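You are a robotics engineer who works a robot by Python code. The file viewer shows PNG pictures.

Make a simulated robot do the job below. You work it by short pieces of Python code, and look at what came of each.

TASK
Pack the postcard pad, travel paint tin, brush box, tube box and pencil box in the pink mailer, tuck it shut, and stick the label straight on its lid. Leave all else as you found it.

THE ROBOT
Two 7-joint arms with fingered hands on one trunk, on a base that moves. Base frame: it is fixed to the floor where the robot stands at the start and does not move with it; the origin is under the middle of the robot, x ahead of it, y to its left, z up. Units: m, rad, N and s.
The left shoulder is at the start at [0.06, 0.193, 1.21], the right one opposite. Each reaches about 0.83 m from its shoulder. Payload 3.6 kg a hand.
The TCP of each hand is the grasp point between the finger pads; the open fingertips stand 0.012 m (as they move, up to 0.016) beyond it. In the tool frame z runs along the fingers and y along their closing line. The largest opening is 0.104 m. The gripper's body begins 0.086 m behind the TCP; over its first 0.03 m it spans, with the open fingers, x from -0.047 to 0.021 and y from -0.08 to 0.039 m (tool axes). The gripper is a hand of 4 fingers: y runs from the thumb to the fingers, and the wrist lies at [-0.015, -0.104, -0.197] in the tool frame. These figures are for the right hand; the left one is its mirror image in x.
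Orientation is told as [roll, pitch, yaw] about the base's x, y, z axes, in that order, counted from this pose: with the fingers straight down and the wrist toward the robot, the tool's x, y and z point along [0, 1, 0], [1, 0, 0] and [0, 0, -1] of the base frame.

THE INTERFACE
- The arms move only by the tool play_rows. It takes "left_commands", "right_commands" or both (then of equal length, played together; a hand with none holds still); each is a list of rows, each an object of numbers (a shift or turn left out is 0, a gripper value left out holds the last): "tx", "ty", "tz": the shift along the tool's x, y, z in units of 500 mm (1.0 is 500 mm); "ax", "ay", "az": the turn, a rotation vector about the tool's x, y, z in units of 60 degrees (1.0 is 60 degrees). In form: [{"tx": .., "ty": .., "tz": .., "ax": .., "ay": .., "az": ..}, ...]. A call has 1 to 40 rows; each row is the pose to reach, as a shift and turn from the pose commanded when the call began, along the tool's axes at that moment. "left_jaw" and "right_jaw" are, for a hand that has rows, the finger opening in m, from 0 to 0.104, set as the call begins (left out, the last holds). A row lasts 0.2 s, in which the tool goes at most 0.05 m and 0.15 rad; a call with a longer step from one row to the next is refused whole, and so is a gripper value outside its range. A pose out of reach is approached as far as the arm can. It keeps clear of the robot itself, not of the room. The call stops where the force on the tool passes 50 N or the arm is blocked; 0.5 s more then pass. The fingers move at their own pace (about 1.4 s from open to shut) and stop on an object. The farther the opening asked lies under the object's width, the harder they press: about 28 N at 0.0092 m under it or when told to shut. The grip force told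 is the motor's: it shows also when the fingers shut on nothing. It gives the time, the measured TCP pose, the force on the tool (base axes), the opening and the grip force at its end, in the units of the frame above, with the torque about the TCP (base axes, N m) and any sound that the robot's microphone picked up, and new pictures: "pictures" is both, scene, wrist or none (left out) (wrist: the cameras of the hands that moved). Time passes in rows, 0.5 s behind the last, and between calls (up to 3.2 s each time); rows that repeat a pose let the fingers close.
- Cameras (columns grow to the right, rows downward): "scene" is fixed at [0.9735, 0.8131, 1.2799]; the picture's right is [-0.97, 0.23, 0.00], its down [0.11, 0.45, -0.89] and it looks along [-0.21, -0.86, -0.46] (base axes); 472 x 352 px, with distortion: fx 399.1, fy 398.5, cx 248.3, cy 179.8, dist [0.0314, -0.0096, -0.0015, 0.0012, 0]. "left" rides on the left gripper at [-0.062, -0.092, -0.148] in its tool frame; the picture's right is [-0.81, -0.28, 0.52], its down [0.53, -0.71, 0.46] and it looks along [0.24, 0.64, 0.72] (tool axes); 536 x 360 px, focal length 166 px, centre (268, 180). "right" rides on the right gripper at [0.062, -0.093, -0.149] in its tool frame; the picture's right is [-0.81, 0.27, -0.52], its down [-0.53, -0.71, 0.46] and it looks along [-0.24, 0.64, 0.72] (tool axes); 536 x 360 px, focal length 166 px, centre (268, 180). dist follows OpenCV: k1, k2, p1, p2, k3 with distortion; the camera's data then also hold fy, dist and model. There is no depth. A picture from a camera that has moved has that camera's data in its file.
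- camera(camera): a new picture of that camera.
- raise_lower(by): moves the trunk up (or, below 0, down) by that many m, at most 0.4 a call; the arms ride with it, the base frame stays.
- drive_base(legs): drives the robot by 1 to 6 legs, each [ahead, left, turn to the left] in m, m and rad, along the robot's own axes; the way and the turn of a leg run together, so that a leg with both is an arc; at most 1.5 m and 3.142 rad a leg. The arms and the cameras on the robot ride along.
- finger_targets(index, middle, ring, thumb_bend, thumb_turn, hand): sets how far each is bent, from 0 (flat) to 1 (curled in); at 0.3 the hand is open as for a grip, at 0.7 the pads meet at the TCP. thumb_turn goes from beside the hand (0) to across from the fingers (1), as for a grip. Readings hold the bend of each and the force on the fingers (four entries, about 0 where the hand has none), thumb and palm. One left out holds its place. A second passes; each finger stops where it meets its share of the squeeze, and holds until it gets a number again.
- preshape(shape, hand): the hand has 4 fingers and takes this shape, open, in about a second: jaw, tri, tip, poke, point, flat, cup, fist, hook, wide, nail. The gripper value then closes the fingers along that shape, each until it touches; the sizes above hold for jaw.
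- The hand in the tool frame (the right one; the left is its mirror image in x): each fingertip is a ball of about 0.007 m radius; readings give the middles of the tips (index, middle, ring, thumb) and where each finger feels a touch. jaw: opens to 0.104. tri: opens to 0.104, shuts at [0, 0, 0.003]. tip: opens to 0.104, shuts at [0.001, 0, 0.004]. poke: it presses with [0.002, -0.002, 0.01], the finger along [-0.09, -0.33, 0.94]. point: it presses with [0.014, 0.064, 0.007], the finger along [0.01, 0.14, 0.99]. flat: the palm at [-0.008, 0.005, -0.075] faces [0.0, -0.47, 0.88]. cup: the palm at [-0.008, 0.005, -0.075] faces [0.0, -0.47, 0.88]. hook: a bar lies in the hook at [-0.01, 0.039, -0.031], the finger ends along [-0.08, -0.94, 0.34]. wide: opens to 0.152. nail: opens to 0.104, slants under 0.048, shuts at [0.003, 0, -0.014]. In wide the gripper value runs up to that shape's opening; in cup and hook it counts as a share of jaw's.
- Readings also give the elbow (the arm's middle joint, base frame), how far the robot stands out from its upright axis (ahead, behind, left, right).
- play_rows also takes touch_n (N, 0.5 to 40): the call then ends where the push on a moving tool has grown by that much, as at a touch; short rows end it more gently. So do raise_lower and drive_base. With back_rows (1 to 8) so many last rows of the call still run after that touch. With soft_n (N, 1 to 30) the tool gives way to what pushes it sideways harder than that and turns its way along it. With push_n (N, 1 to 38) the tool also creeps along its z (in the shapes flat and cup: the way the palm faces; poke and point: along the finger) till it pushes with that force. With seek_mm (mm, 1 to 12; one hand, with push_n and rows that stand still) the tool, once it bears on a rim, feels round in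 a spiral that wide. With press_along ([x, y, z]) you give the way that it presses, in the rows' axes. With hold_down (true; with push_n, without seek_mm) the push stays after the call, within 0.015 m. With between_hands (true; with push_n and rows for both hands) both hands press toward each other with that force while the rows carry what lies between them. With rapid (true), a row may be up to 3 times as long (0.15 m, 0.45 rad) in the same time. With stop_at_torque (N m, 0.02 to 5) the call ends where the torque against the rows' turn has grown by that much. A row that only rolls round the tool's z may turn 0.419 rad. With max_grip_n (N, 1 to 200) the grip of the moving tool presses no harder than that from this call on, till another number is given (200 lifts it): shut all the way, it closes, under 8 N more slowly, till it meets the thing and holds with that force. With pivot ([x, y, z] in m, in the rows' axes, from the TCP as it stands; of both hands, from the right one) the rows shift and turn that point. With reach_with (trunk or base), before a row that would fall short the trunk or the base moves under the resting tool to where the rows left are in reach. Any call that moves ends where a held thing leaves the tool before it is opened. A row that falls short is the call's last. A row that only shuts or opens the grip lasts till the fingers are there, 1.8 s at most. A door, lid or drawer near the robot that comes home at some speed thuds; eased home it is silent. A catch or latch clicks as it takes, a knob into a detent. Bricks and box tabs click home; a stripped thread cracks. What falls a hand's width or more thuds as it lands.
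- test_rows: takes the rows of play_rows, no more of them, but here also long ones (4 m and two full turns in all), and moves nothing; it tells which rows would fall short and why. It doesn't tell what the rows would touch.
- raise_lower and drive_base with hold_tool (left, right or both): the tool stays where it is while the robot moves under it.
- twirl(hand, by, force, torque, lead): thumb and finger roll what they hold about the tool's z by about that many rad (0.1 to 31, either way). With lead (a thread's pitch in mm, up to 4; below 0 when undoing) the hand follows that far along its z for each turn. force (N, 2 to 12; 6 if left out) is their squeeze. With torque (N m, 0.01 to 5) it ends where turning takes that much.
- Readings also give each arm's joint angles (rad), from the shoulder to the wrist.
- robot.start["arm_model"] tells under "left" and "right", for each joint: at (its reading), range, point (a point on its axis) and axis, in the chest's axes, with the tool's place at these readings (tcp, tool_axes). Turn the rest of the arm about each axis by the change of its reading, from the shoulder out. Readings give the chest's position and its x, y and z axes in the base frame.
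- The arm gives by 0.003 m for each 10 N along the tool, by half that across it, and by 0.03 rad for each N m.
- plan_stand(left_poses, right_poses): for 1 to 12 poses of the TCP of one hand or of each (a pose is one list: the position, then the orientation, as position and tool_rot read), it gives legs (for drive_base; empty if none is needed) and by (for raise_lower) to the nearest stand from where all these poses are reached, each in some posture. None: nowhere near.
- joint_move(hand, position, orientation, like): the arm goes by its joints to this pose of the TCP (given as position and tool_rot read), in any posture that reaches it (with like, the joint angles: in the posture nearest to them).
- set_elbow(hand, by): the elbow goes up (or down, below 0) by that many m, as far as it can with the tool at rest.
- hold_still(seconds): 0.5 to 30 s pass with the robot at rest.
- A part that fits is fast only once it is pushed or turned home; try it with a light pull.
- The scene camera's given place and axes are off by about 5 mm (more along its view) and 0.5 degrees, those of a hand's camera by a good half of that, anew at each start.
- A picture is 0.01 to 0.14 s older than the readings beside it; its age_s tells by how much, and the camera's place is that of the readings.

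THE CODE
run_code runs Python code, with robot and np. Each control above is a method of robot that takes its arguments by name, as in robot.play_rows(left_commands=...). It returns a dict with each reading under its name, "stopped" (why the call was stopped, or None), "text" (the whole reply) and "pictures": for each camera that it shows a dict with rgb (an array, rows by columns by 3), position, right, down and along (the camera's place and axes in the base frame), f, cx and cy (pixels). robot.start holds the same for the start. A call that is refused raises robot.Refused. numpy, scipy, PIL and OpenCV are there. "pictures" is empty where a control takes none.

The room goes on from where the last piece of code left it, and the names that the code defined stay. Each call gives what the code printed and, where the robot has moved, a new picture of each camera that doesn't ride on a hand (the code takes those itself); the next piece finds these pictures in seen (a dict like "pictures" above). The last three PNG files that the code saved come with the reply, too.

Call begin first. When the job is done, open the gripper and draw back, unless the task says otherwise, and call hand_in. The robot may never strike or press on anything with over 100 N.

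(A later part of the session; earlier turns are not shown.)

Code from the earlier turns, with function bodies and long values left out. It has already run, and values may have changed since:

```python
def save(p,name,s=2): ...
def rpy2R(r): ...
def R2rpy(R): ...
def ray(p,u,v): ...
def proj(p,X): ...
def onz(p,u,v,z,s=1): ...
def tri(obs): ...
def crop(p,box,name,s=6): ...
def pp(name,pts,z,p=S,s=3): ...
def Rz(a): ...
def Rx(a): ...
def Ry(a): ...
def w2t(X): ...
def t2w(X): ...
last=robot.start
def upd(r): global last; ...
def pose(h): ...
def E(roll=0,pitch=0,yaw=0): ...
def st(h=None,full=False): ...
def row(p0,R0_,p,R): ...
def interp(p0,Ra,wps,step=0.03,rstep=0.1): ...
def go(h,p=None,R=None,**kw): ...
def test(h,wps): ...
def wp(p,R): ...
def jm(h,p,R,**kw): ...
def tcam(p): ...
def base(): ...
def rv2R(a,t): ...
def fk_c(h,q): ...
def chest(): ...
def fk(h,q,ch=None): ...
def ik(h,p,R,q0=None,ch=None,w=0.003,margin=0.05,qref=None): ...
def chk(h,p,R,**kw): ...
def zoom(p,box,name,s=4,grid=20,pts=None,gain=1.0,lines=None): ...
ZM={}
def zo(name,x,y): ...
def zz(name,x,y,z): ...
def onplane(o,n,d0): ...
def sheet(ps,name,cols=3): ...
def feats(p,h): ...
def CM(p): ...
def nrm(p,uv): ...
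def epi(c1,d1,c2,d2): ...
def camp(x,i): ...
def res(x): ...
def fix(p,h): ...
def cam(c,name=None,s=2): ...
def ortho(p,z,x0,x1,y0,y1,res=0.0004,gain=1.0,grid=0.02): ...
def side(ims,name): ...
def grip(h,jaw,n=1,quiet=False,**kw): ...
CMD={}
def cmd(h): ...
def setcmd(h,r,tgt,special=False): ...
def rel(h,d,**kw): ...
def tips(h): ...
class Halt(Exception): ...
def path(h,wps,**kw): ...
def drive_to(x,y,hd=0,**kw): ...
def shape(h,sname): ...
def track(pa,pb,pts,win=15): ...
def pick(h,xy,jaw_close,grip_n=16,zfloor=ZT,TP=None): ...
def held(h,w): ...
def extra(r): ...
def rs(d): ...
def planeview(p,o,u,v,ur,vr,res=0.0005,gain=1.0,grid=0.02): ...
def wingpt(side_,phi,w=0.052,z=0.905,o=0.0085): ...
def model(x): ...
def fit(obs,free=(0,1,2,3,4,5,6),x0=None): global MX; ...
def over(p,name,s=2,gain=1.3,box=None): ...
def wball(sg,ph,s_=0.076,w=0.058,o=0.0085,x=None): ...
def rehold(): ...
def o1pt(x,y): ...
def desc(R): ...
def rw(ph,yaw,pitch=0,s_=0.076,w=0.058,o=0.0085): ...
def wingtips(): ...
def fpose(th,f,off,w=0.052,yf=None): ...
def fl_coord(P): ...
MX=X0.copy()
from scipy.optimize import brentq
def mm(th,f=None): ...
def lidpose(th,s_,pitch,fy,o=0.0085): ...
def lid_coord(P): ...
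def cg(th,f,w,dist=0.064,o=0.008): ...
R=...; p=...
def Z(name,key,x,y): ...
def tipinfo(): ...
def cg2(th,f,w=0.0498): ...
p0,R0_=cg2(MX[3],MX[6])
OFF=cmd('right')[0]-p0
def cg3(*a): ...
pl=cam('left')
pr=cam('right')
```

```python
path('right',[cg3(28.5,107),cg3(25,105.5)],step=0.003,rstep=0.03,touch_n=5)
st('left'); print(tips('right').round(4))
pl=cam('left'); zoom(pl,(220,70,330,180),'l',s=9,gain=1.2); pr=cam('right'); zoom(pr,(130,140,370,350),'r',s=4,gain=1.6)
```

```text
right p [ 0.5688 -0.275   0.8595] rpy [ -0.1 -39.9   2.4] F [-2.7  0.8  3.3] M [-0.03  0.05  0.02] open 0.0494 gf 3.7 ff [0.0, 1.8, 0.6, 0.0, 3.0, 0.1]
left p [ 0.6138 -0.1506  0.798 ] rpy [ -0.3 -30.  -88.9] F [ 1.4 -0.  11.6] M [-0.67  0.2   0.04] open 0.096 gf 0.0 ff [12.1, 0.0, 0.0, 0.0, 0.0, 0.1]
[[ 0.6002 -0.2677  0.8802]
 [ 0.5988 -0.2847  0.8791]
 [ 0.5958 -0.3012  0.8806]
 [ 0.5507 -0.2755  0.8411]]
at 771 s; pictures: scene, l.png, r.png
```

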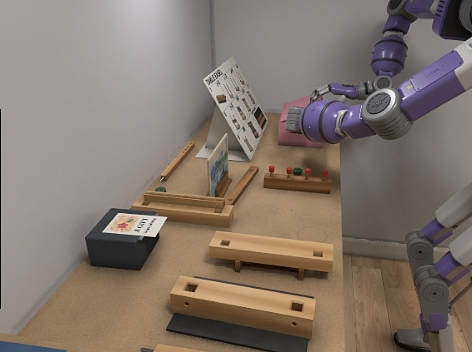

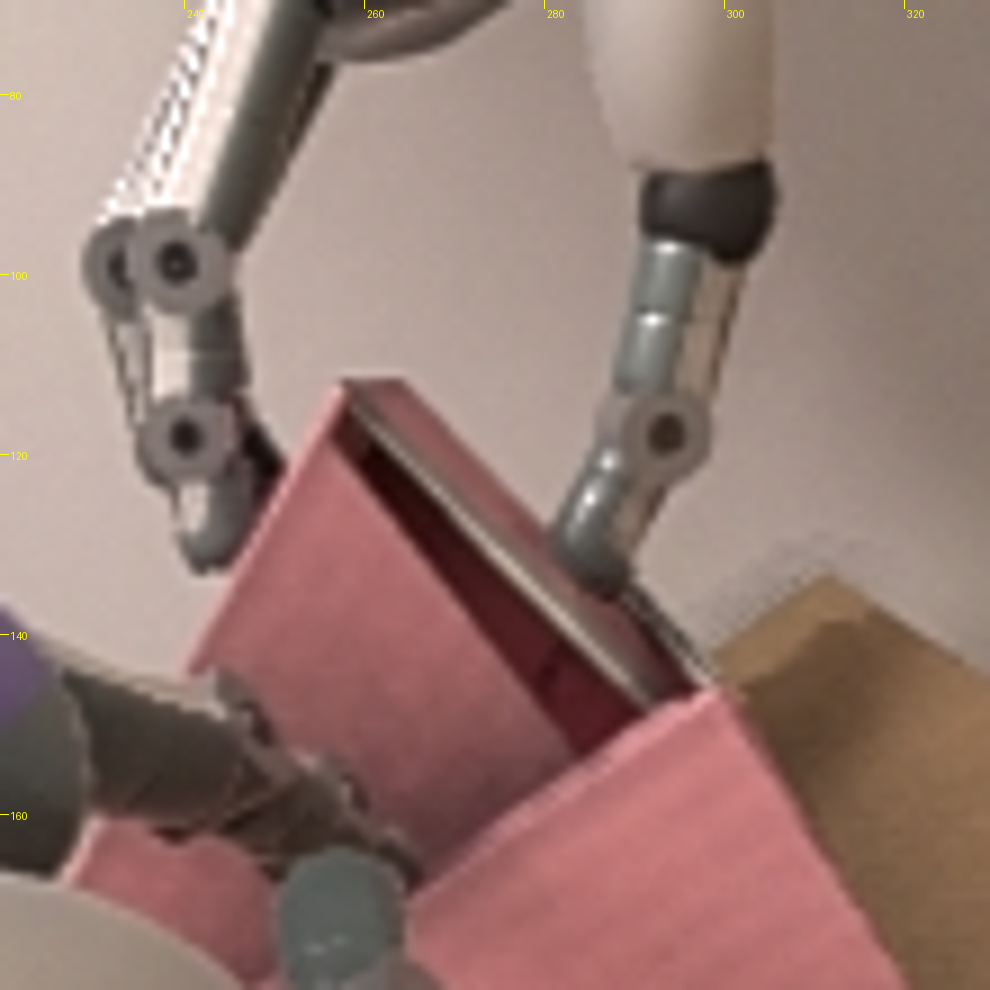

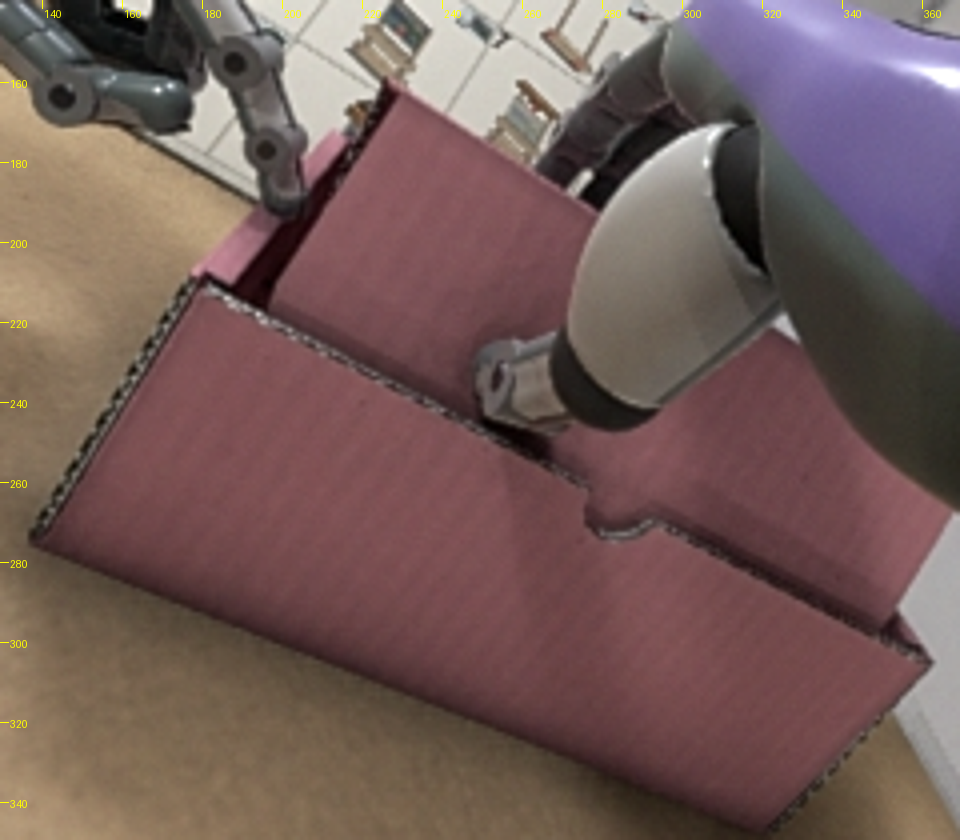

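```python
FB=np.array(last['right_fingertips'][1]); 
x=MX.copy(); MX[3]=25; print(lid_coord(tips('right')))
def lp(th,pt,s_=0.126,yc=0.043,o=0.0075):
    R=E(0,pt,MX[2]); return mm(th)['Ld'](s_,yc,-o)-R@FB,R
print(lp(25,-39.9)[0],pose('right')[0])
path('right',[lp(23.5,-32),lp(22,-22),lp(20,-10)],step=0.005,rstep=0.05)
print(last['right_fingertips'])
CMD.pop('left',None)
p,R=pose('left')
path('left',[(p+[0,0.002,0.012],R),(p+[0,0.03,0.022],R)],step=0.006)
st('right')
pl=cam('left'); zoom(pl,(180,70,370,260),'l',s=5,gain=1.2); pr=cam('right','r')
```

```text
[[ 0.06    0.1221 -0.0056]
 [ 0.0429  0.1235 -0.0038]
 [ 0.0266  0.1274 -0.0036]
 [ 0.054   0.1507  0.0509]]
[ 0.5681 -0.2749  0.864 ] [ 0.5688 -0.275   0.8595]
  >> stopped in row 4 (right hand): the held thing left the tool; the commanded pose is now the measured one
right p [ 0.5665 -0.2771  0.8627] rpy [ -0.2 -34.7   2.3] F [ 0.1 -0.6  2.2] M [-0.02 -0.01  0.  ] open 0.0499 gf 0.0 ff [0.8, 0.7, 0.0, 0.1, 0.1, 0.1]
STOPPED stopped in row 4 (right hand): the held thing left the tool; the commanded pose is now the measured one
Traceback (most recent call last):
  File "code127", line 6, in <module>
    path('right',[lp(23.5,-32),lp(22,-22),lp(20,-10)],step=0.005,rstep=0.05)
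    ~~~~^^^^^^^^^^^^^^^^^^^^^^^^^^^^^^^^^^^^^^^^^^^^^^^^^^^^^^^^^^^^^^^^^^^^
  File "code24", line 7, in path
    if r['stopped'] and not ok and not ('as much as was asked' in r['stopped']): raise Halt(r['stopped'])
                                                                                 ^^^^^^^^^^^^^^^^^^^^^^^^
Halt: stopped in row 4 (right hand): the held thing left the tool; the commanded pose is now the measured one
at 772 s; pictures: scene
```

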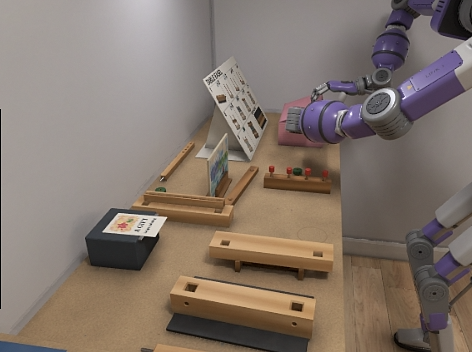

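```python
CMD.clear()
pl=cam('left'); zoom(pl,(220,70,330,180),'l0',s=7,gain=1.2)
FB=np.array(last['right_fingertips'][1]); print(last['right_fingertips'])
path('right',[lp(21.5,-27),lp(20,-18),lp(18.5,-8)],step=0.005,rstep=0.05,touch_n=6)
pl=cam('left'); zoom(pl,(220,70,330,180),'l',s=7,gain=1.2); pr=cam('right','r'); st('left')
```

```text
[[0.0056, 0.0332, 0.005], [-0.0108, 0.0324, 0.0041], [-0.0273, 0.0334, 0.0005], [0.0001, -0.0317, 0.0024]]
right p [ 0.5596 -0.275   0.871 ] rpy [ 0.  -7.9  2.1] F [0.3 0.6 2.1] M [ 0.02 -0.04 -0.02] open 0.0499 gf 0.0 ff [0.1, 1.1, 0.1, 0.1, 0.0, 0.0]
left p [ 0.6137 -0.1504  0.7979] rpy [ -0.3 -30.  -88.7] F [ 1.5 -0.1 12.4] M [-0.68  0.15  0.03] open 0.0 gf 0.0 ff [12.6, 0.1, 0.1, 0.0, 0.0, 0.1]
at 775 s; pictures: scene, l0.png, l.png, r.png
```

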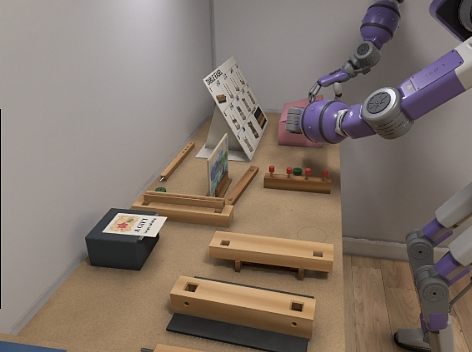

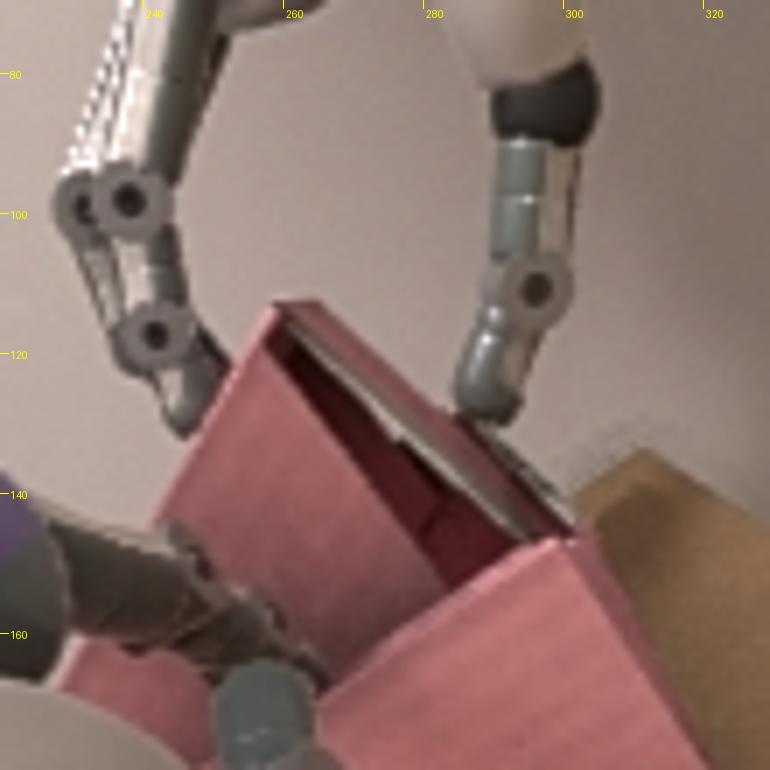

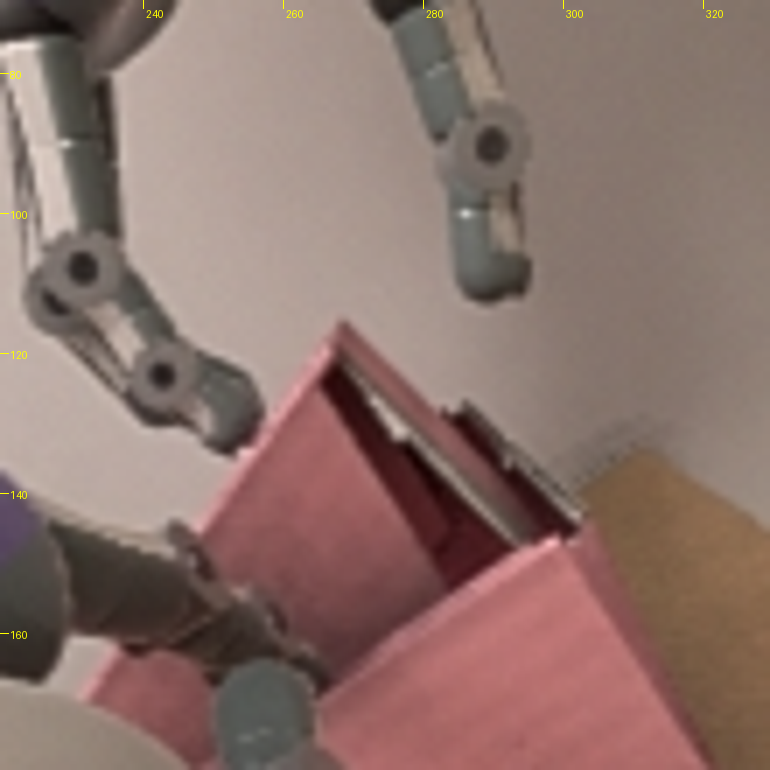

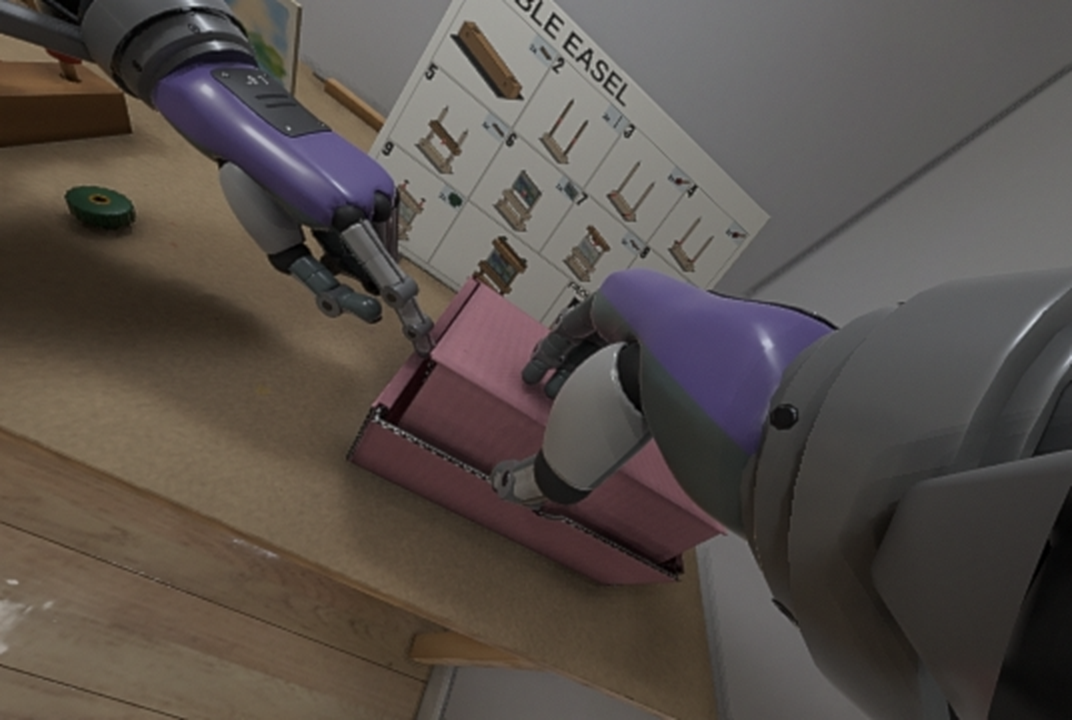

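```python
CMD.pop('left',None)
p,R=pose('left')
path('left',[(p+[0,0.006,0.014],R),(p+[0,0.035,0.02],R)],step=0.006)
st('right')
r=path('right',[lp(th,-5) for th in (14,10,6,3)],step=0.005,rstep=0.05,touch_n=8)
pl=cam('left'); zoom(pl,(200,70,370,240),'l0',s=5,gain=1.2)
if not r['stopped']:
    r=path('right',[lp(th,-5) for th in (0,-3)],step=0.002,rstep=0.05,touch_n=9)
print(r['text'][:200]); print([ (k,v) for k,v in r.items() if 'sound' in k or 'heard' in k])
print(tips('right').round(4))
pl=cam('left'); zoom(pl,(200,70,370,240),'l',s=5,gain=1.2); pr=cam('right','r')
```

```text
left p [ 0.6132 -0.1124  0.8116] rpy [ -0.1 -28.5 -89. ] F [-1.1  0.4 -0.4] M [ 0.   -0.03 -0.01] open 0.0 gf 0.0 ff [0.0, 0.1, 0.0, 0.1, 0.0, 0.0]
right p [ 0.5601 -0.2752  0.871 ] rpy [ 0.1 -7.8  2.1] F [ 0.6 -0.3  0. ] M [ 0.03  0.03 -0.02] open 0.05 gf 0.1 ff [0.0, 0.0, 0.0, 0.0, 0.0, 0.1]
right p [ 0.5506 -0.2749  0.8399] rpy [-0.2 -5.   2.2] F [-0.5  0.6  1.6] M [ 0.01 -0.02  0.01] open 0.0492 gf 0.0 ff [0.1, 1.2, 0.0, 0.1, 0.1, 0.0]
  >> stopped in row 9 (right hand): the force on the tool changed by as much as was asked; the commanded pose now lies on the row's line, as far along as the tool got
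right p [ 0.552  -0.2761  0.832 ] rpy [-0.2 -5.8  2.1] F [ 0.8 -1.   1.3] M [-0.02 -0.1  -0.02] open 0.0497 gf 0.0 ff [0.0, 1.8, 0.1, 0.1, 0.0, 0.0]
STOPPED stopped in row 9 (right hand): the force on the tool changed by as much as was asked; the commanded pose now lies on the row's line, as far along as the tool got
clock: 781.4
left_position: [0.5102, -0.3557, 0.8106]
left_tool_rot: [-0.002, -0.497, -1.981]
left_force: [0.0, 0.4, -0.7]
left_moment: [0.05, 0.01, 0.0]
left_opening: 0.0
left_finger_force: 0.0
left_
[]
[[ 0.5841 -0.2691  0.8312]
 [ 0.5843 -0.2867  0.8315]
 [ 0.5862 -0.3021  0.835 ]
 [ 0.5207 -0.2771  0.8264]]
at 781 s; pictures: scene, l0.png, l.png, r.png
```

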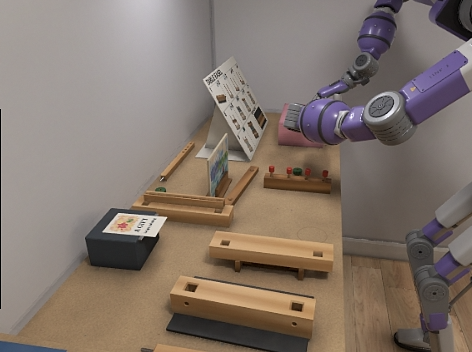

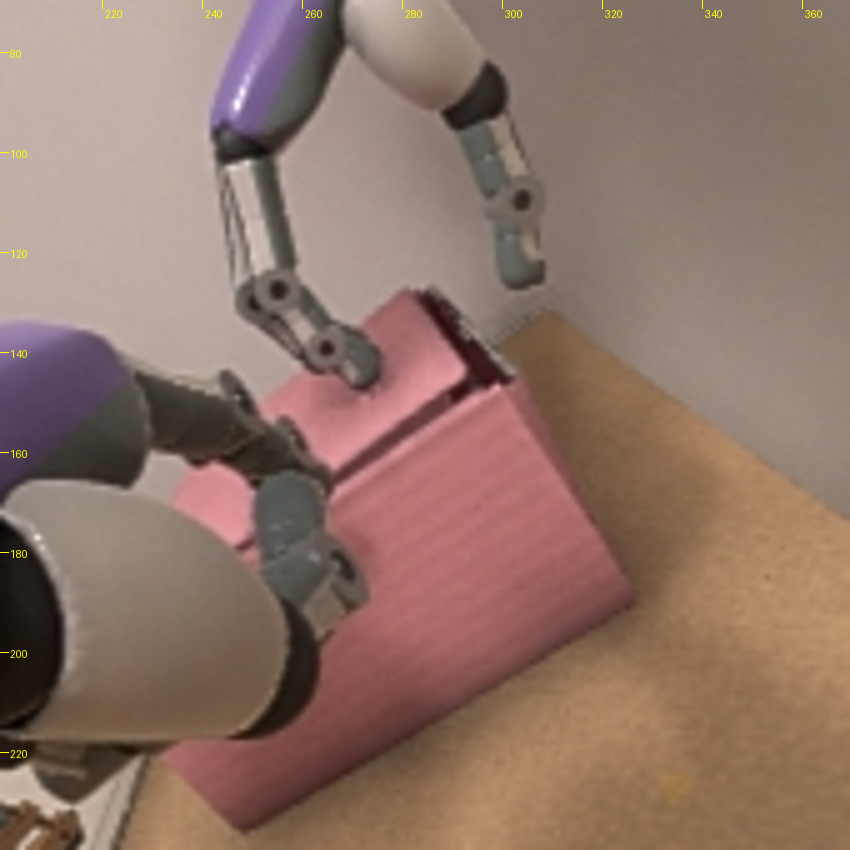

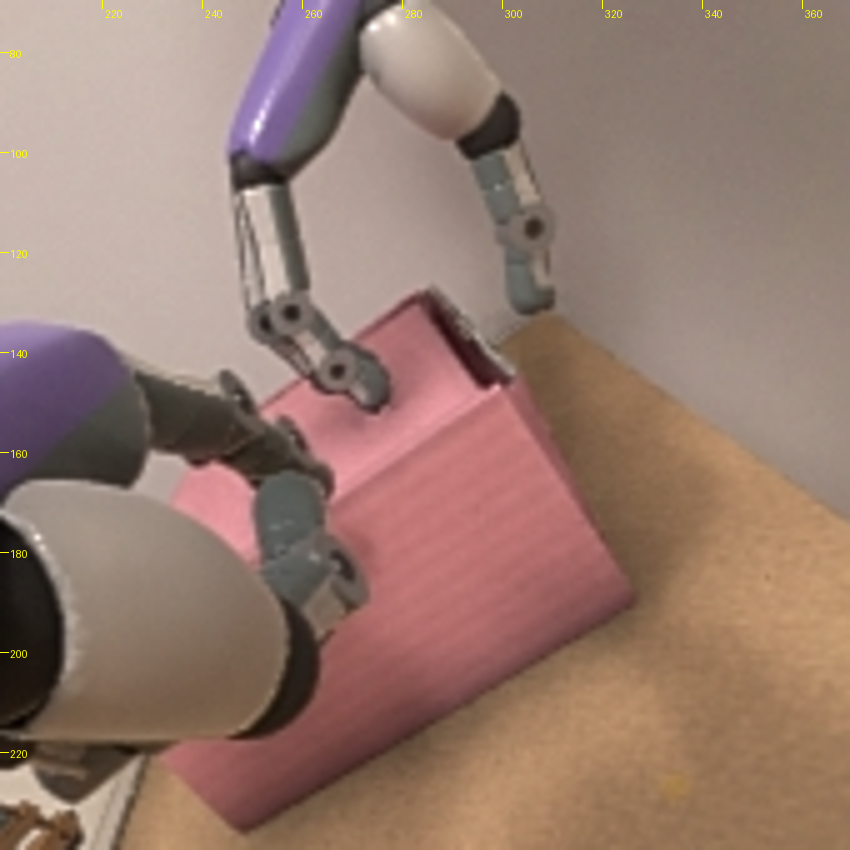

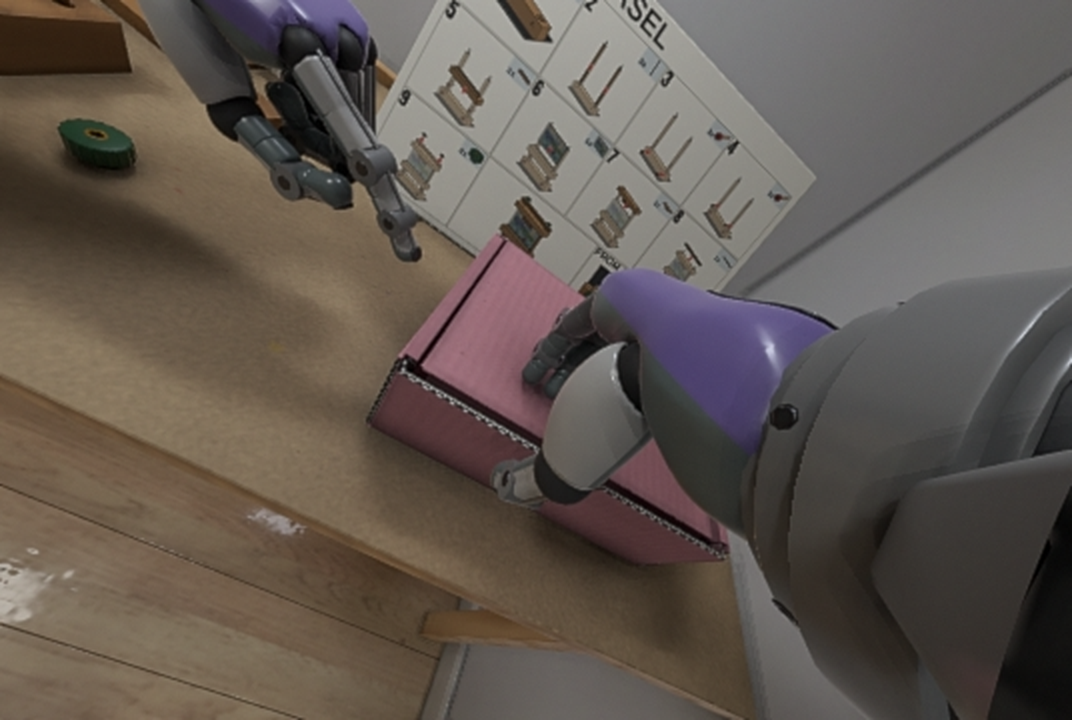

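```python
print(r['text'][-700:])
CMD.pop('right',None)
p,R=pose('right')
path('right',[(p+[0,0,0.02],R),(p+[-0.01,-0.05,0.09],R)],step=0.01)
upd(robot.hold_still(seconds=4))
pl=cam('left'); zoom(pl,(200,70,370,240),'l',s=5,gain=1.2); pr=cam('right','r')
```

```text
[0.0001, -0.0317, 0.0024]]
right_touch: [-, [-0.0076, 0.0313, 0.0114], -, -]
right_joint angles: [-0.684, 2.161, 0.168, 2.105, -0.136, -0.675, 2.225]
right_elbow: [0.1373, -0.5204, 1.2626]
right joints allow a turn about the tool's z of: [1.745, -5.585]
trunk travel left (down, up): [-0.44, 0.096]
robot x, y, heading: [0.1141, -0.0205, -0.427]
stands out: [0.561, 0.26, 0.301, 0.528]
chest position: [0.1515, -0.0359, 1.2184]
chest axes: [[0.8272, -0.3812, -0.4129], [0.4185, 0.9082, -0.0001], [0.375, -0.1727, 0.9108]]
stops so far: 1
stopped in row 9 (right hand): the force on the tool changed by as much as was asked; the commanded pose now lies on the row's line, as far along as the tool got
right p [ 0.5417 -0.3266  0.9215] rpy [-0.2 -5.6  2.2] F [ 0.  -0.5 -0.2] M [ 0.01 -0.02 -0.02] open 0.0496 gf 0.0 ff [0.0, 0.0, 0.1, 0.0, 0.0, 0.1]
at 789 s; pictures: scene, l.png, r.png
```

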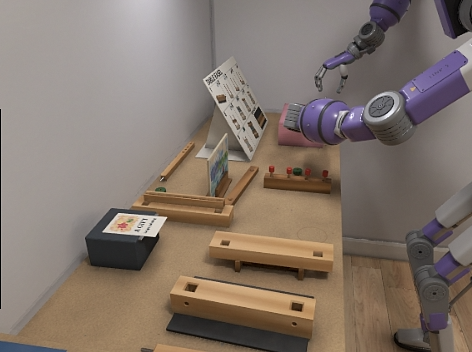

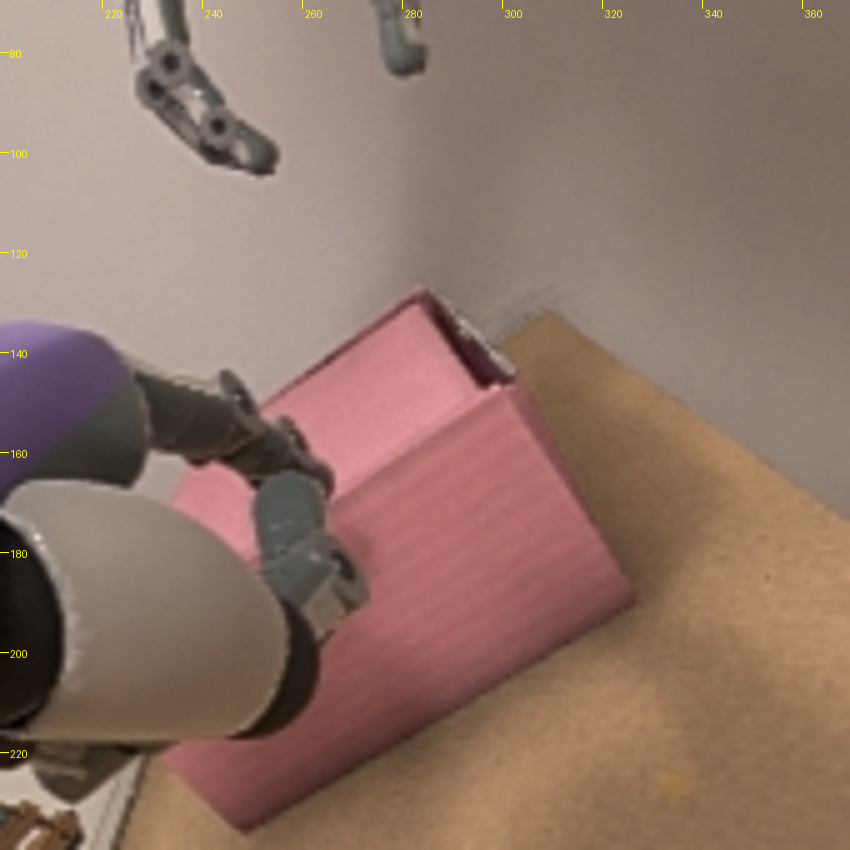

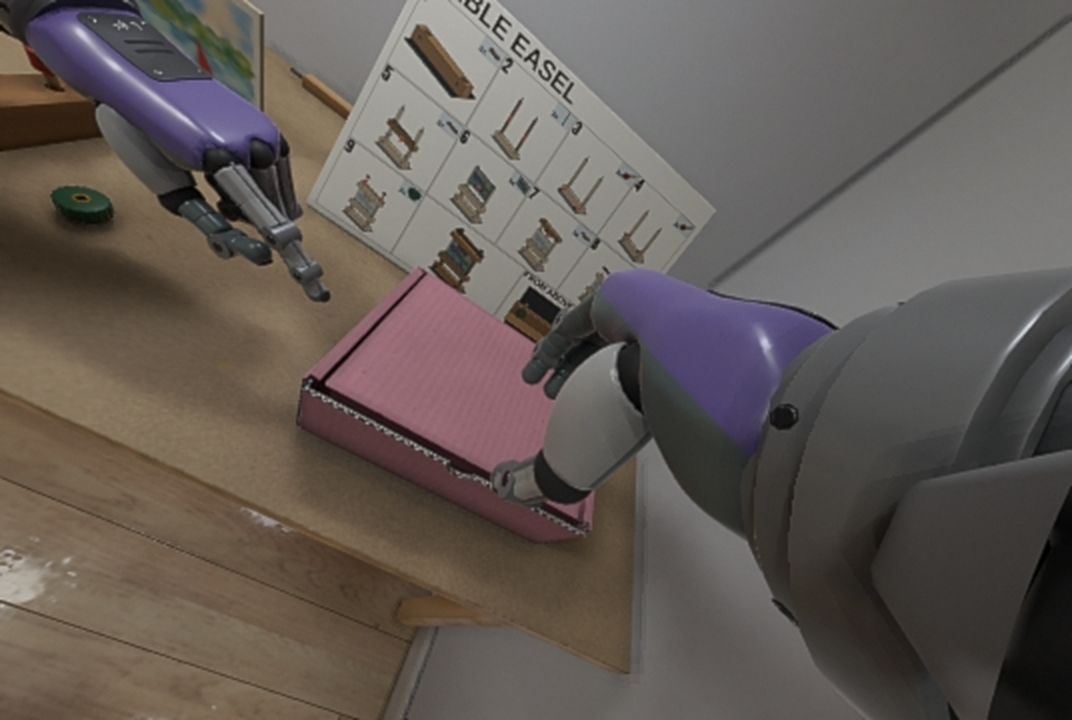

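```python
MX[3]=0; MX[6]=90
fit([Z('l','FLtop',514,380),Z('l','FLbot',636,601),Z('l','FRtop',426,289),Z('l','BLbot',247,833),('FLtop',pr,303,380,2),('FLbot',pr,298,425,2),('FRtop',pr,586,535,2),('BLtop',pr,416,267,2)],free=(0,1,2))
MXC=MX.copy()
p,R=pose('left')
path('left',[(p+[-0.02,0.04,0.09],E(0,-25,-80)),([0.50,0.12,0.97],E(0,-20,-40)),([0.46,0.20,0.99],E(0,-20,-15))])
shape('left','jaw')
go('right',[0.56,-0.25,0.98],E(0,-30,0))
st('left',True); st('right',True)
```

```text
MX [0.7085, -0.3242, 1.2671, 0.0, 101.0, 102.0, 90.0] res {'FLtop': 1.0, 'FLbot': 1.9, 'FRtop': 2.8, 'BLbot': 0.6, 'BLtop': 1.2}
  >> left hand out of reach, approached as far as the arm can: row 12 (row 12: joint 4 at its end (1 is at the shoulder); short by 0.017 m and 0.052 rad)
left p [0.5076 0.1033 0.9656] rpy [  0.5 -19.7 -43.5] F [-0.2 -0.7  0.8] M [0.01 0.   0.  ] open 0.0 gf 0.0 ff [0.0, 0.0, 0.0, 0.0, 0.0, 0.0]
jaw 0.1011 [[-0.0063, 0.0572, 0.0031], [0.0108, 0.0587, 0.0042], [0.0279, 0.0595, 0.001], [0.0, -0.0589, 0.0017]] [0.31, 0.3, 0.3, 0.3, 0.97]
right p [ 0.5621 -0.2472  0.9799] rpy [  0.1 -29.9   0.1] F [ 0.8  0.  -0.9] M [ 0.    0.01 -0.02] open 0.0496 gf 0.1 ff [0.0, 0.0, 0.0, 0.0, 0.0, 0.1]
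left p [0.5072 0.1034 0.9654] rpy [  0.5 -19.6 -43.6] F [ 0.5  1.  -0.6] M [ 0.01  0.   -0.03] open 0.1011 gf 0.0 ff [0.0, 0.0, 0.0, 0.0, 0.0, 0.1]
   q [1.08, 1.117, -0.998, 2.506, 0.565, -0.85, 0.681] elbow [0.283 0.49  1.091] tips [[-0.0063, 0.0572, 0.0031], [0.0108, 0.0587, 0.0042], [0.0279, 0.0595, 0.001], [0.0, -0.0589, 0.0017]] bend [0.31, 0.3, 0.3, 0.3, 0.97]
base [0.1123 0.0287] 0.034702147913848215 trunk [-0.44, 0.096] chest [0.1525 0.0299 1.2189] out [0.495, 0.26, 0.531, 0.563]
right p [ 0.5621 -0.2472  0.9799] rpy [  0.1 -29.9   0.1] F [ 0.8  0.  -0.9] M [ 0.    0.01 -0.02] open 0.0496 gf 0.1 ff [0.0, 0.0, 0.0, 0.0, 0.0, 0.1]
   q [-0.19, 1.92, -0.044, 2.482, -0.291, -1.0, 2.087] elbow [ 0.254 -0.458  1.278] tips [[0.0058, 0.0321, 0.0041], [-0.0118, 0.0317, 0.0038], [-0.0273, 0.0334, 0.0005], [0.0001, -0.0317, 0.0024]] bend [0.51, 0.51, 0.5, 0.5, 1.0]
base [0.1123 0.0287] 0.034702147913848215 trunk [-0.44, 0.096] chest [0.1525 0.0299 1.2189] out [0.495, 0.26, 0.531, 0.563]
at 795 s; pictures: scene
```

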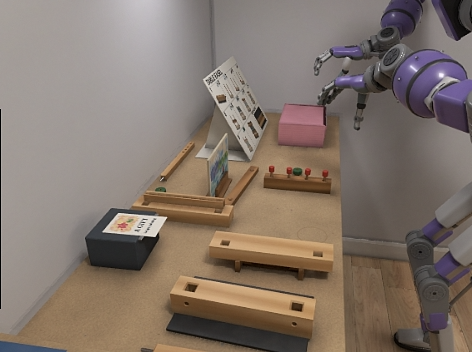

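```python
CMD.clear()
go('left',[0.57,0.22,1.0],E(0,-30,-15),jaw=0.03)
upd(robot.set_elbow(hand='right',by=-0.25)); CMD.clear()
go('right',[0.58,-0.20,1.0],E(0,-35,0))
st('right',True); st('left',True)
```

```text
>> left hand out of reach, approached as far as the arm can: row 1 (row 1: joint 4 at its end (1 is at the shoulder); short by 0.011 m and 0.052 rad)
left p [0.5151 0.1142 0.9677] rpy [  0.5 -20.7 -41.2] F [-0.4 -0.1  0.8] M [-0.   -0.01  0.01] open 0.0843 gf 0.1 ff [0.0, 0.0, 0.1, 0.0, 0.0, 0.1]
  >> right hand out of reach, approached as far as the arm can: row 2 (row 2: joint 4 at its end (1 is at the shoulder); short by 0.01 m and 0.017 rad)
right p [ 0.5774 -0.2084  0.996 ] rpy [  0.1 -34.   -0.1] F [ 0.2 -0.2  0.3] M [ 0.04 -0.   -0.02] open 0.0496 gf 0.0 ff [0.0, 0.0, 0.0, 0.1, 0.0, 0.1]
right p [ 0.5774 -0.2084  0.996 ] rpy [  0.1 -34.   -0.1] F [ 0.2 -0.2  0.3] M [ 0.04 -0.   -0.02] open 0.0496 gf 0.0 ff [0.0, 0.0, 0.0, 0.1, 0.0, 0.1]
   q [-0.538, 1.941, 0.389, 2.517, -0.232, -1.175, 2.011] elbow [ 0.289 -0.451  1.251] tips [[0.0058, 0.0321, 0.0041], [-0.0118, 0.0317, 0.0038], [-0.0273, 0.0334, 0.0005], [0.0001, -0.0317, 0.0024]] bend [0.51, 0.51, 0.5, 0.5, 1.0]
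base [0.1122 0.0286] 0.034702147913848215 trunk [-0.438, 0.098] chest [0.1543 0.03   1.2144] out [0.51, 0.26, 0.535, 0.554]
left p [0.5157 0.114  0.9672] rpy [  0.6 -20.6 -41.2] F [-0.3  0.2 -0.1] M [ 0.02 -0.01 -0.02] open 0.0306 gf 0.0 ff [0.0, 0.0, 0.1, 0.0, 0.0, 0.1]
   q [1.079, 1.152, -0.977, 2.515, 0.539, -0.838, 0.728] elbow [0.278 0.493 1.095] tips [[-0.0055, 0.022, 0.0034], [0.0111, 0.0221, 0.0039], [0.0279, 0.0221, -0.0006], [-0.0001, -0.0234, 0.0024]] bend [0.59, 0.58, 0.58, 0.58, 1.0]
base [0.1122 0.0286] 0.034702147913848215 trunk [-0.438, 0.098] chest [0.1543 0.03   1.2144] out [0.51, 0.26, 0.535, 0.554]
at 799 s; pictures: scene
```

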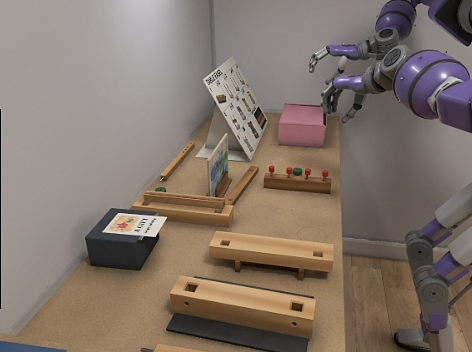

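```python
CMD.clear()
path('left',[([0.60,0.10,0.965],E(0,-20,-41)),([0.64,0.22,0.96],E(0,-30,-12))])
path('right',[([0.66,-0.20,0.97],E(0,-34,0))])
r=upd(robot.set_elbow(hand='right',by=-0.25)); extra(r); CMD.clear()
st('right',True); st('left',True)
```

```text
left p [0.639  0.2208 0.9584] rpy [  0.2 -29.9 -11.9] F [0.3 0.  0.4] M [0.01 0.   0.  ] open 0.0306 gf 0.0 ff [0.0, 0.1, 0.1, 0.0, 0.0, 0.0]
right p [ 0.6584 -0.2014  0.9701] rpy [ -0.1 -34.1   0. ] F [0.9 0.1 0.6] M [ 0.01 -0.02 -0.02] open 0.0496 gf 0.1 ff [0.0, 0.0, 0.0, 0.0, 0.1, 0.1]
  >> right hand out of reach, approached as far as the arm can: row 1
right p [ 0.6588 -0.2015  0.9701] rpy [ -0.2 -34.1   0. ] F [ 0.1 -1.   0.7] M [-0.03 -0.01  0.02] open 0.0496 gf 0.0 ff [0.0, 0.0, 0.0, 0.0, 0.0, 0.0]
   q [-1.152, 1.986, 1.089, 2.204, -0.143, -1.031, 1.833] elbow [ 0.318 -0.437  1.194] tips [[0.0058, 0.0321, 0.0041], [-0.0118, 0.0317, 0.0038], [-0.0273, 0.0334, 0.0005], [0.0001, -0.0317, 0.0024]] bend [0.51, 0.51, 0.5, 0.5, 1.0]
base [0.1123 0.0287] 0.034702147913848215 trunk [-0.438, 0.098] chest [0.1543 0.0308 1.2158] out [0.592, 0.26, 0.536, 0.539]
left p [0.6389 0.2209 0.9584] rpy [  0.2 -30.  -12. ] F [ 0.5  0.3 -0.3] M [-0.   -0.01  0.01] open 0.0306 gf 0.0 ff [0.0, 0.0, 0.0, 0.0, 0.0, 0.1]
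   q [0.888, 1.098, -0.77, 2.238, 0.134, -0.85, 1.079] elbow [0.264 0.49  1.072] tips [[-0.0055, 0.022, 0.0034], [0.0111, 0.0221, 0.0039], [0.0279, 0.0221, -0.0006], [-0.0001, -0.0234, 0.0024]] bend [0.59, 0.58, 0.58, 0.58, 1.0]
base [0.1123 0.0287] 0.034702147913848215 trunk [-0.438, 0.098] chest [0.1543 0.0308 1.2158] out [0.592, 0.26, 0.536, 0.539]
at 804 s; pictures: scene
```

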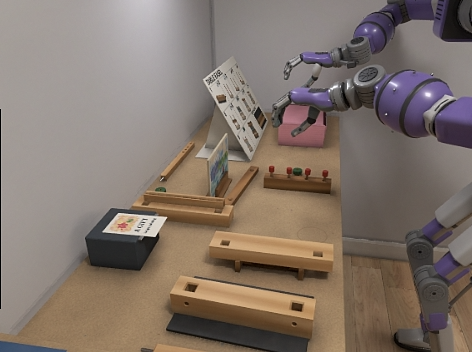

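```python
drive_to(0.11,0.45,0)
p,R=pose('right')
tp=np.array([0.66,0.24,1.0]); RR=E(0,-34,0)
qq=ik('right',tp,RR,q0=np.array([0.5,0.8,0,1.9,0.3,-0.8,0.5]),qref=np.array([0.5,0.8,0,1.9,0.3,-0.8,0.5])); print(qq)
jm('right',tp,RR,like=[float(a) for a in qq[0]]); CMD.clear()
st('right',True)
```

```text
left p [0.6413 0.6416 0.9592] rpy [  0.1 -29.9 -12.5] F [-0.4  0.1  0.6] M [-0.02  0.01  0.  ] open 0.0306 gf 0.1 ff [0.0, 0.0, 0.0, 0.1, 0.0, 0.1]
   q [0.888, 1.1, -0.77, 2.238, 0.134, -0.848, 1.079] elbow [0.27  0.914 1.073] tips [[-0.0055, 0.022, 0.0034], [0.0111, 0.0221, 0.0039], [0.0279, 0.0221, -0.0006], [-0.0001, -0.0234, 0.0024]] bend [0.59, 0.58, 0.58, 0.58, 1.0]
right p [0.6607 0.2209 0.9697] rpy [ -0.1 -34.   -0.3] F [-0.3 -0.6 -0.4] M [-0.01 -0.    0.01] open 0.0496 gf 0.1 ff [0.0, 0.0, 0.0, 0.1, 0.0, 0.0]
   q [-1.15, 1.986, 1.087, 2.204, -0.147, -1.031, 1.834] elbow [ 0.319 -0.016  1.19 ] tips [[0.0058, 0.0321, 0.0041], [-0.0118, 0.0317, 0.0038], [-0.0273, 0.0334, 0.0005], [0.0001, -0.0317, 0.0024]] bend [0.51, 0.51, 0.5, 0.5, 1.0]
base [0.1137 0.455 ] -0.767438765269305 trunk [-0.438, 0.098] chest [0.1568 0.4551 1.2156] out [0.592, 0.26, 0.537, 0.538]
(array([ 0.634 ,  0.5703, -0.215 ,  2.2568,  0.1067, -1.127 ,  0.5513]), np.float64(2.8159749165389642e-05), np.float64(0.00023400009927588119), array([0.2523, 0.0978, 0.9529]))
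right p [0.66   0.2398 0.9989] rpy [  0. -34.  -0.] F [ 0.1  0.  -0.4] M [ 0.03 -0.02  0.  ] open 0.0496 gf 0.1 ff [0.0, 0.1, 0.0, 0.0, 0.1, 0.1]
right p [0.66   0.2398 0.9989] rpy [  0. -34.  -0.] F [ 0.1  0.  -0.4] M [ 0.03 -0.02  0.  ] open 0.0496 gf 0.1 ff [0.0, 0.1, 0.0, 0.0, 0.1, 0.1]
   q [0.78, 0.862, -0.496, 2.253, 0.066, -1.098, 0.927] elbow [0.266 0.032 1.018] tips [[0.0058, 0.0321, 0.0041], [-0.0118, 0.0317, 0.0038], [-0.0273, 0.0334, 0.0005], [0.0001, -0.0317, 0.0024]] bend [0.51, 0.51, 0.5, 0.5, 1.0]
base [0.1137 0.4547] -0.767438765269305 trunk [-0.438, 0.098] chest [0.1564 0.4537 1.2162] out [0.593, 0.26, 0.536, 0.498]
at 811 s; pictures: scene
```

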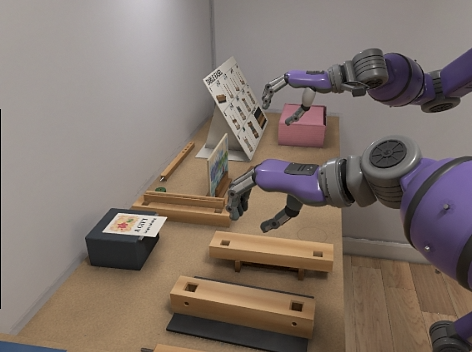

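```python
r=upd(robot.set_elbow(hand='left',by=-0.12)); extra(r); CMD.clear(); st('left',True)
pr=cam('right','r'); pl=cam('left','l')
```

```text
left p [0.6421 0.6405 0.96  ] rpy [  0.1 -29.9 -12.5] F [-0.1  0.   0.3] M [-0.02  0.01 -0.01] open 0.0306 gf 0.1 ff [0.1, 0.0, 0.0, 0.1, 0.1, 0.0]
   q [0.52, 0.609, -0.164, 2.236, 0.339, -0.99, 0.365] elbow [0.232 0.821 0.954] tips [[-0.0055, 0.022, 0.0034], [0.0111, 0.0221, 0.0039], [0.0279, 0.0221, -0.0006], [-0.0001, -0.0234, 0.0024]] bend [0.59, 0.58, 0.58, 0.58, 1.0]
base [0.1137 0.4547] -0.767438765269305 trunk [-0.438, 0.098] chest [0.1564 0.4538 1.2162] out [0.593, 0.26, 0.441, 0.498]
at 813 s; pictures: scene, r.png, l.png
```

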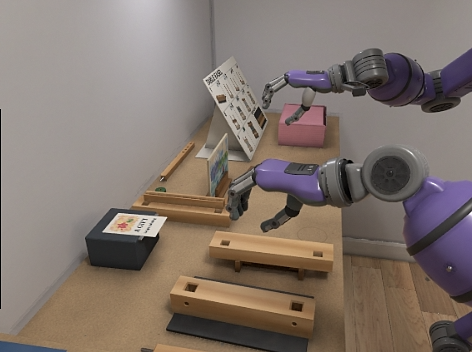

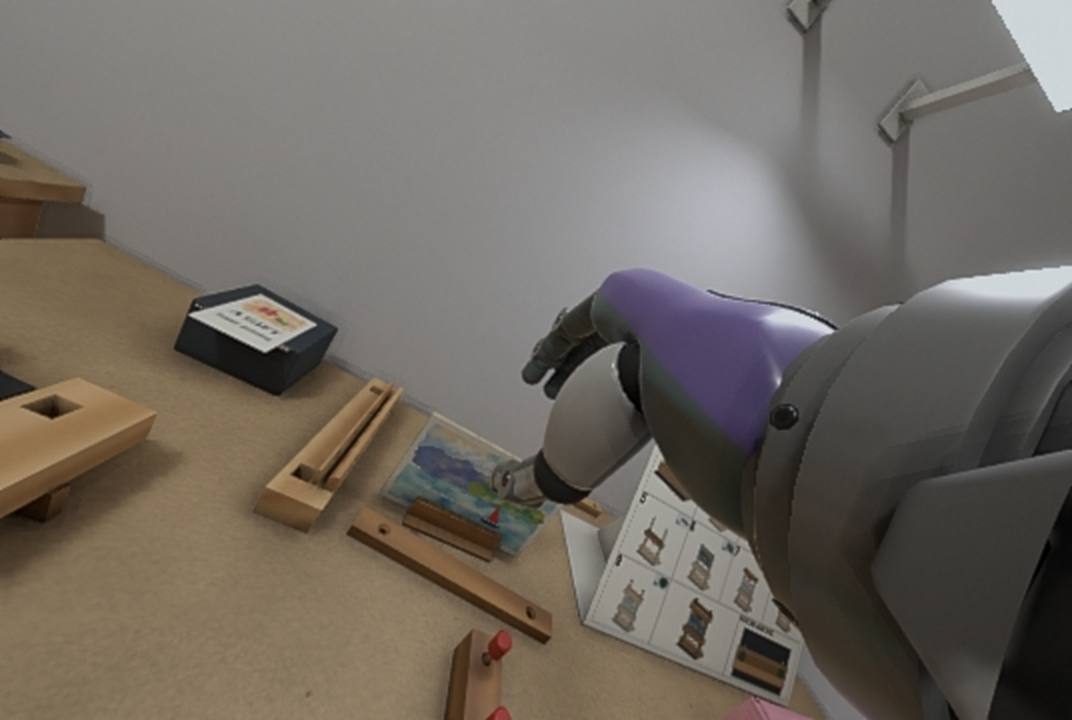

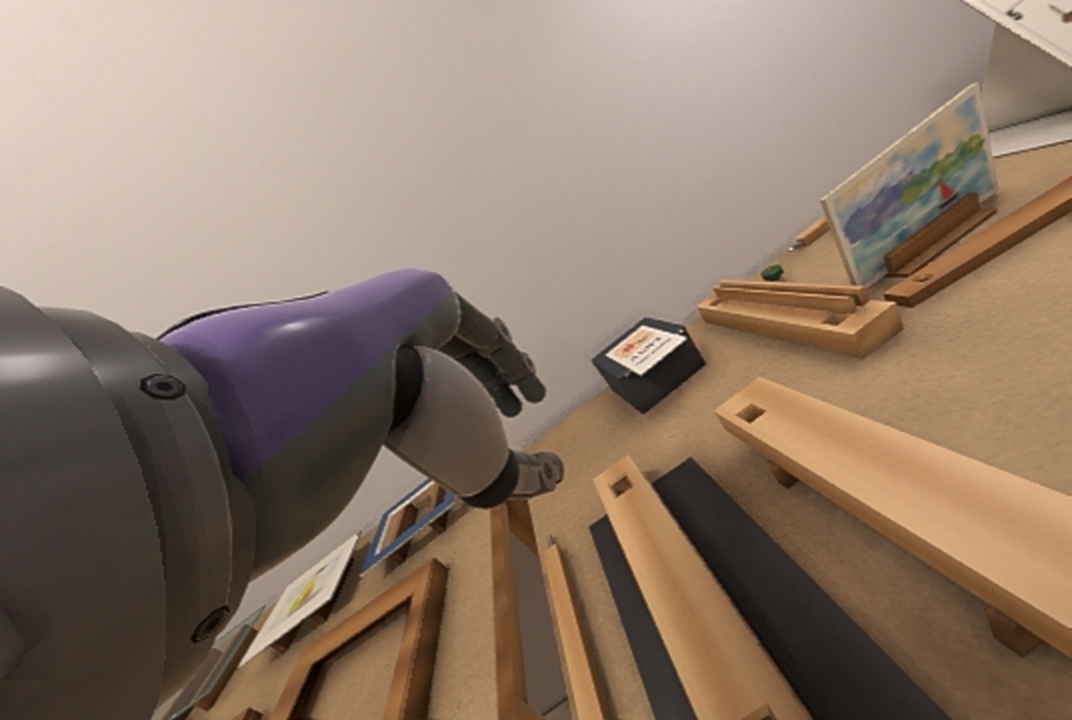

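```python
drive_to(0.22,0.58,0)
go('right',[0.82,0.495,0.93],E(0,-42,2),jaw=0.03)
pr1=cam('right','r1')
go('right',[0.835,0.495,0.865],E(0,-45,2))
st('right',True)
pr=cam('right','r'); pl=cam('left','l')
```

```text
left p [0.7419 0.7711 0.9604] rpy [  0.2 -30.  -11.7] F [0.  0.4 0.7] M [-0.05 -0.03  0.01] open 0.0306 gf 0.1 ff [0.0, 0.0, 0.0, 0.1, 0.0, 0.1]
   q [0.52, 0.611, -0.166, 2.236, 0.337, -0.99, 0.367] elbow [0.329 0.944 0.951] tips [[-0.0055, 0.022, 0.0034], [0.0111, 0.0221, 0.0039], [0.0279, 0.0221, -0.0006], [-0.0001, -0.0234, 0.0024]] bend [0.59, 0.58, 0.58, 0.58, 1.0]
right p [0.766  0.3704 1.0004] rpy [  0.2 -34.    0.6] F [ 0.5 -0.6  0.8] M [-0.02  0.01 -0.02] open 0.0496 gf 0.2 ff [0.1, 0.0, 0.0, 0.0, 0.0, 0.1]
   q [0.78, 0.864, -0.494, 2.253, 0.068, -1.098, 0.927] elbow [0.373 0.158 1.017] tips [[0.0058, 0.0321, 0.0041], [-0.0118, 0.0317, 0.0038], [-0.0273, 0.0334, 0.0005], [0.0001, -0.0317, 0.0024]] bend [0.51, 0.51, 0.5, 0.5, 1.0]
base [0.2145 0.5827] -0.07988941111231654 trunk [-0.439, 0.098] chest [0.2603 0.5785 1.2164] out [0.593, 0.26, 0.441, 0.498]
right p [0.8207 0.4953 0.9297] rpy [  0.2 -41.9   1.5] F [0.  0.  1.3] M [ 0.01 -0.02  0.01] open 0.0299 gf 0.0 ff [0.0, 0.1, 0.1, 0.0, 0.2, 0.1]
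right p [0.8357 0.4944 0.8653] rpy [ -0.1 -45.1   2.2] F [0.5 0.1 0.4] M [-0.03 -0.03 -0.01] open 0.0302 gf 0.0 ff [0.0, 0.1, 0.0, 0.1, 0.1, 0.1]
right p [0.8357 0.4944 0.8653] rpy [ -0.1 -45.1   2.2] F [0.5 0.1 0.4] M [-0.03 -0.03 -0.01] open 0.0302 gf 0.0 ff [0.0, 0.1, 0.0, 0.1, 0.1, 0.1]
   q [0.726, 0.332, -0.681, 1.646, -0.773, -0.674, 1.227] elbow [0.387 0.303 0.929] tips [[0.0056, 0.022, 0.0038], [-0.0105, 0.0216, 0.0038], [-0.0269, 0.0227, 0.0006], [0.0011, -0.0231, 0.0035]] bend [0.59, 0.58, 0.58, 0.59, 1.0]
base [0.2148 0.5831] -0.07988941111231654 trunk [-0.439, 0.098] chest [0.2602 0.579  1.2169] out [0.65, 0.26, 0.441, 0.351]
at 818 s; pictures: scene, r1.png, r.png, l.png
```

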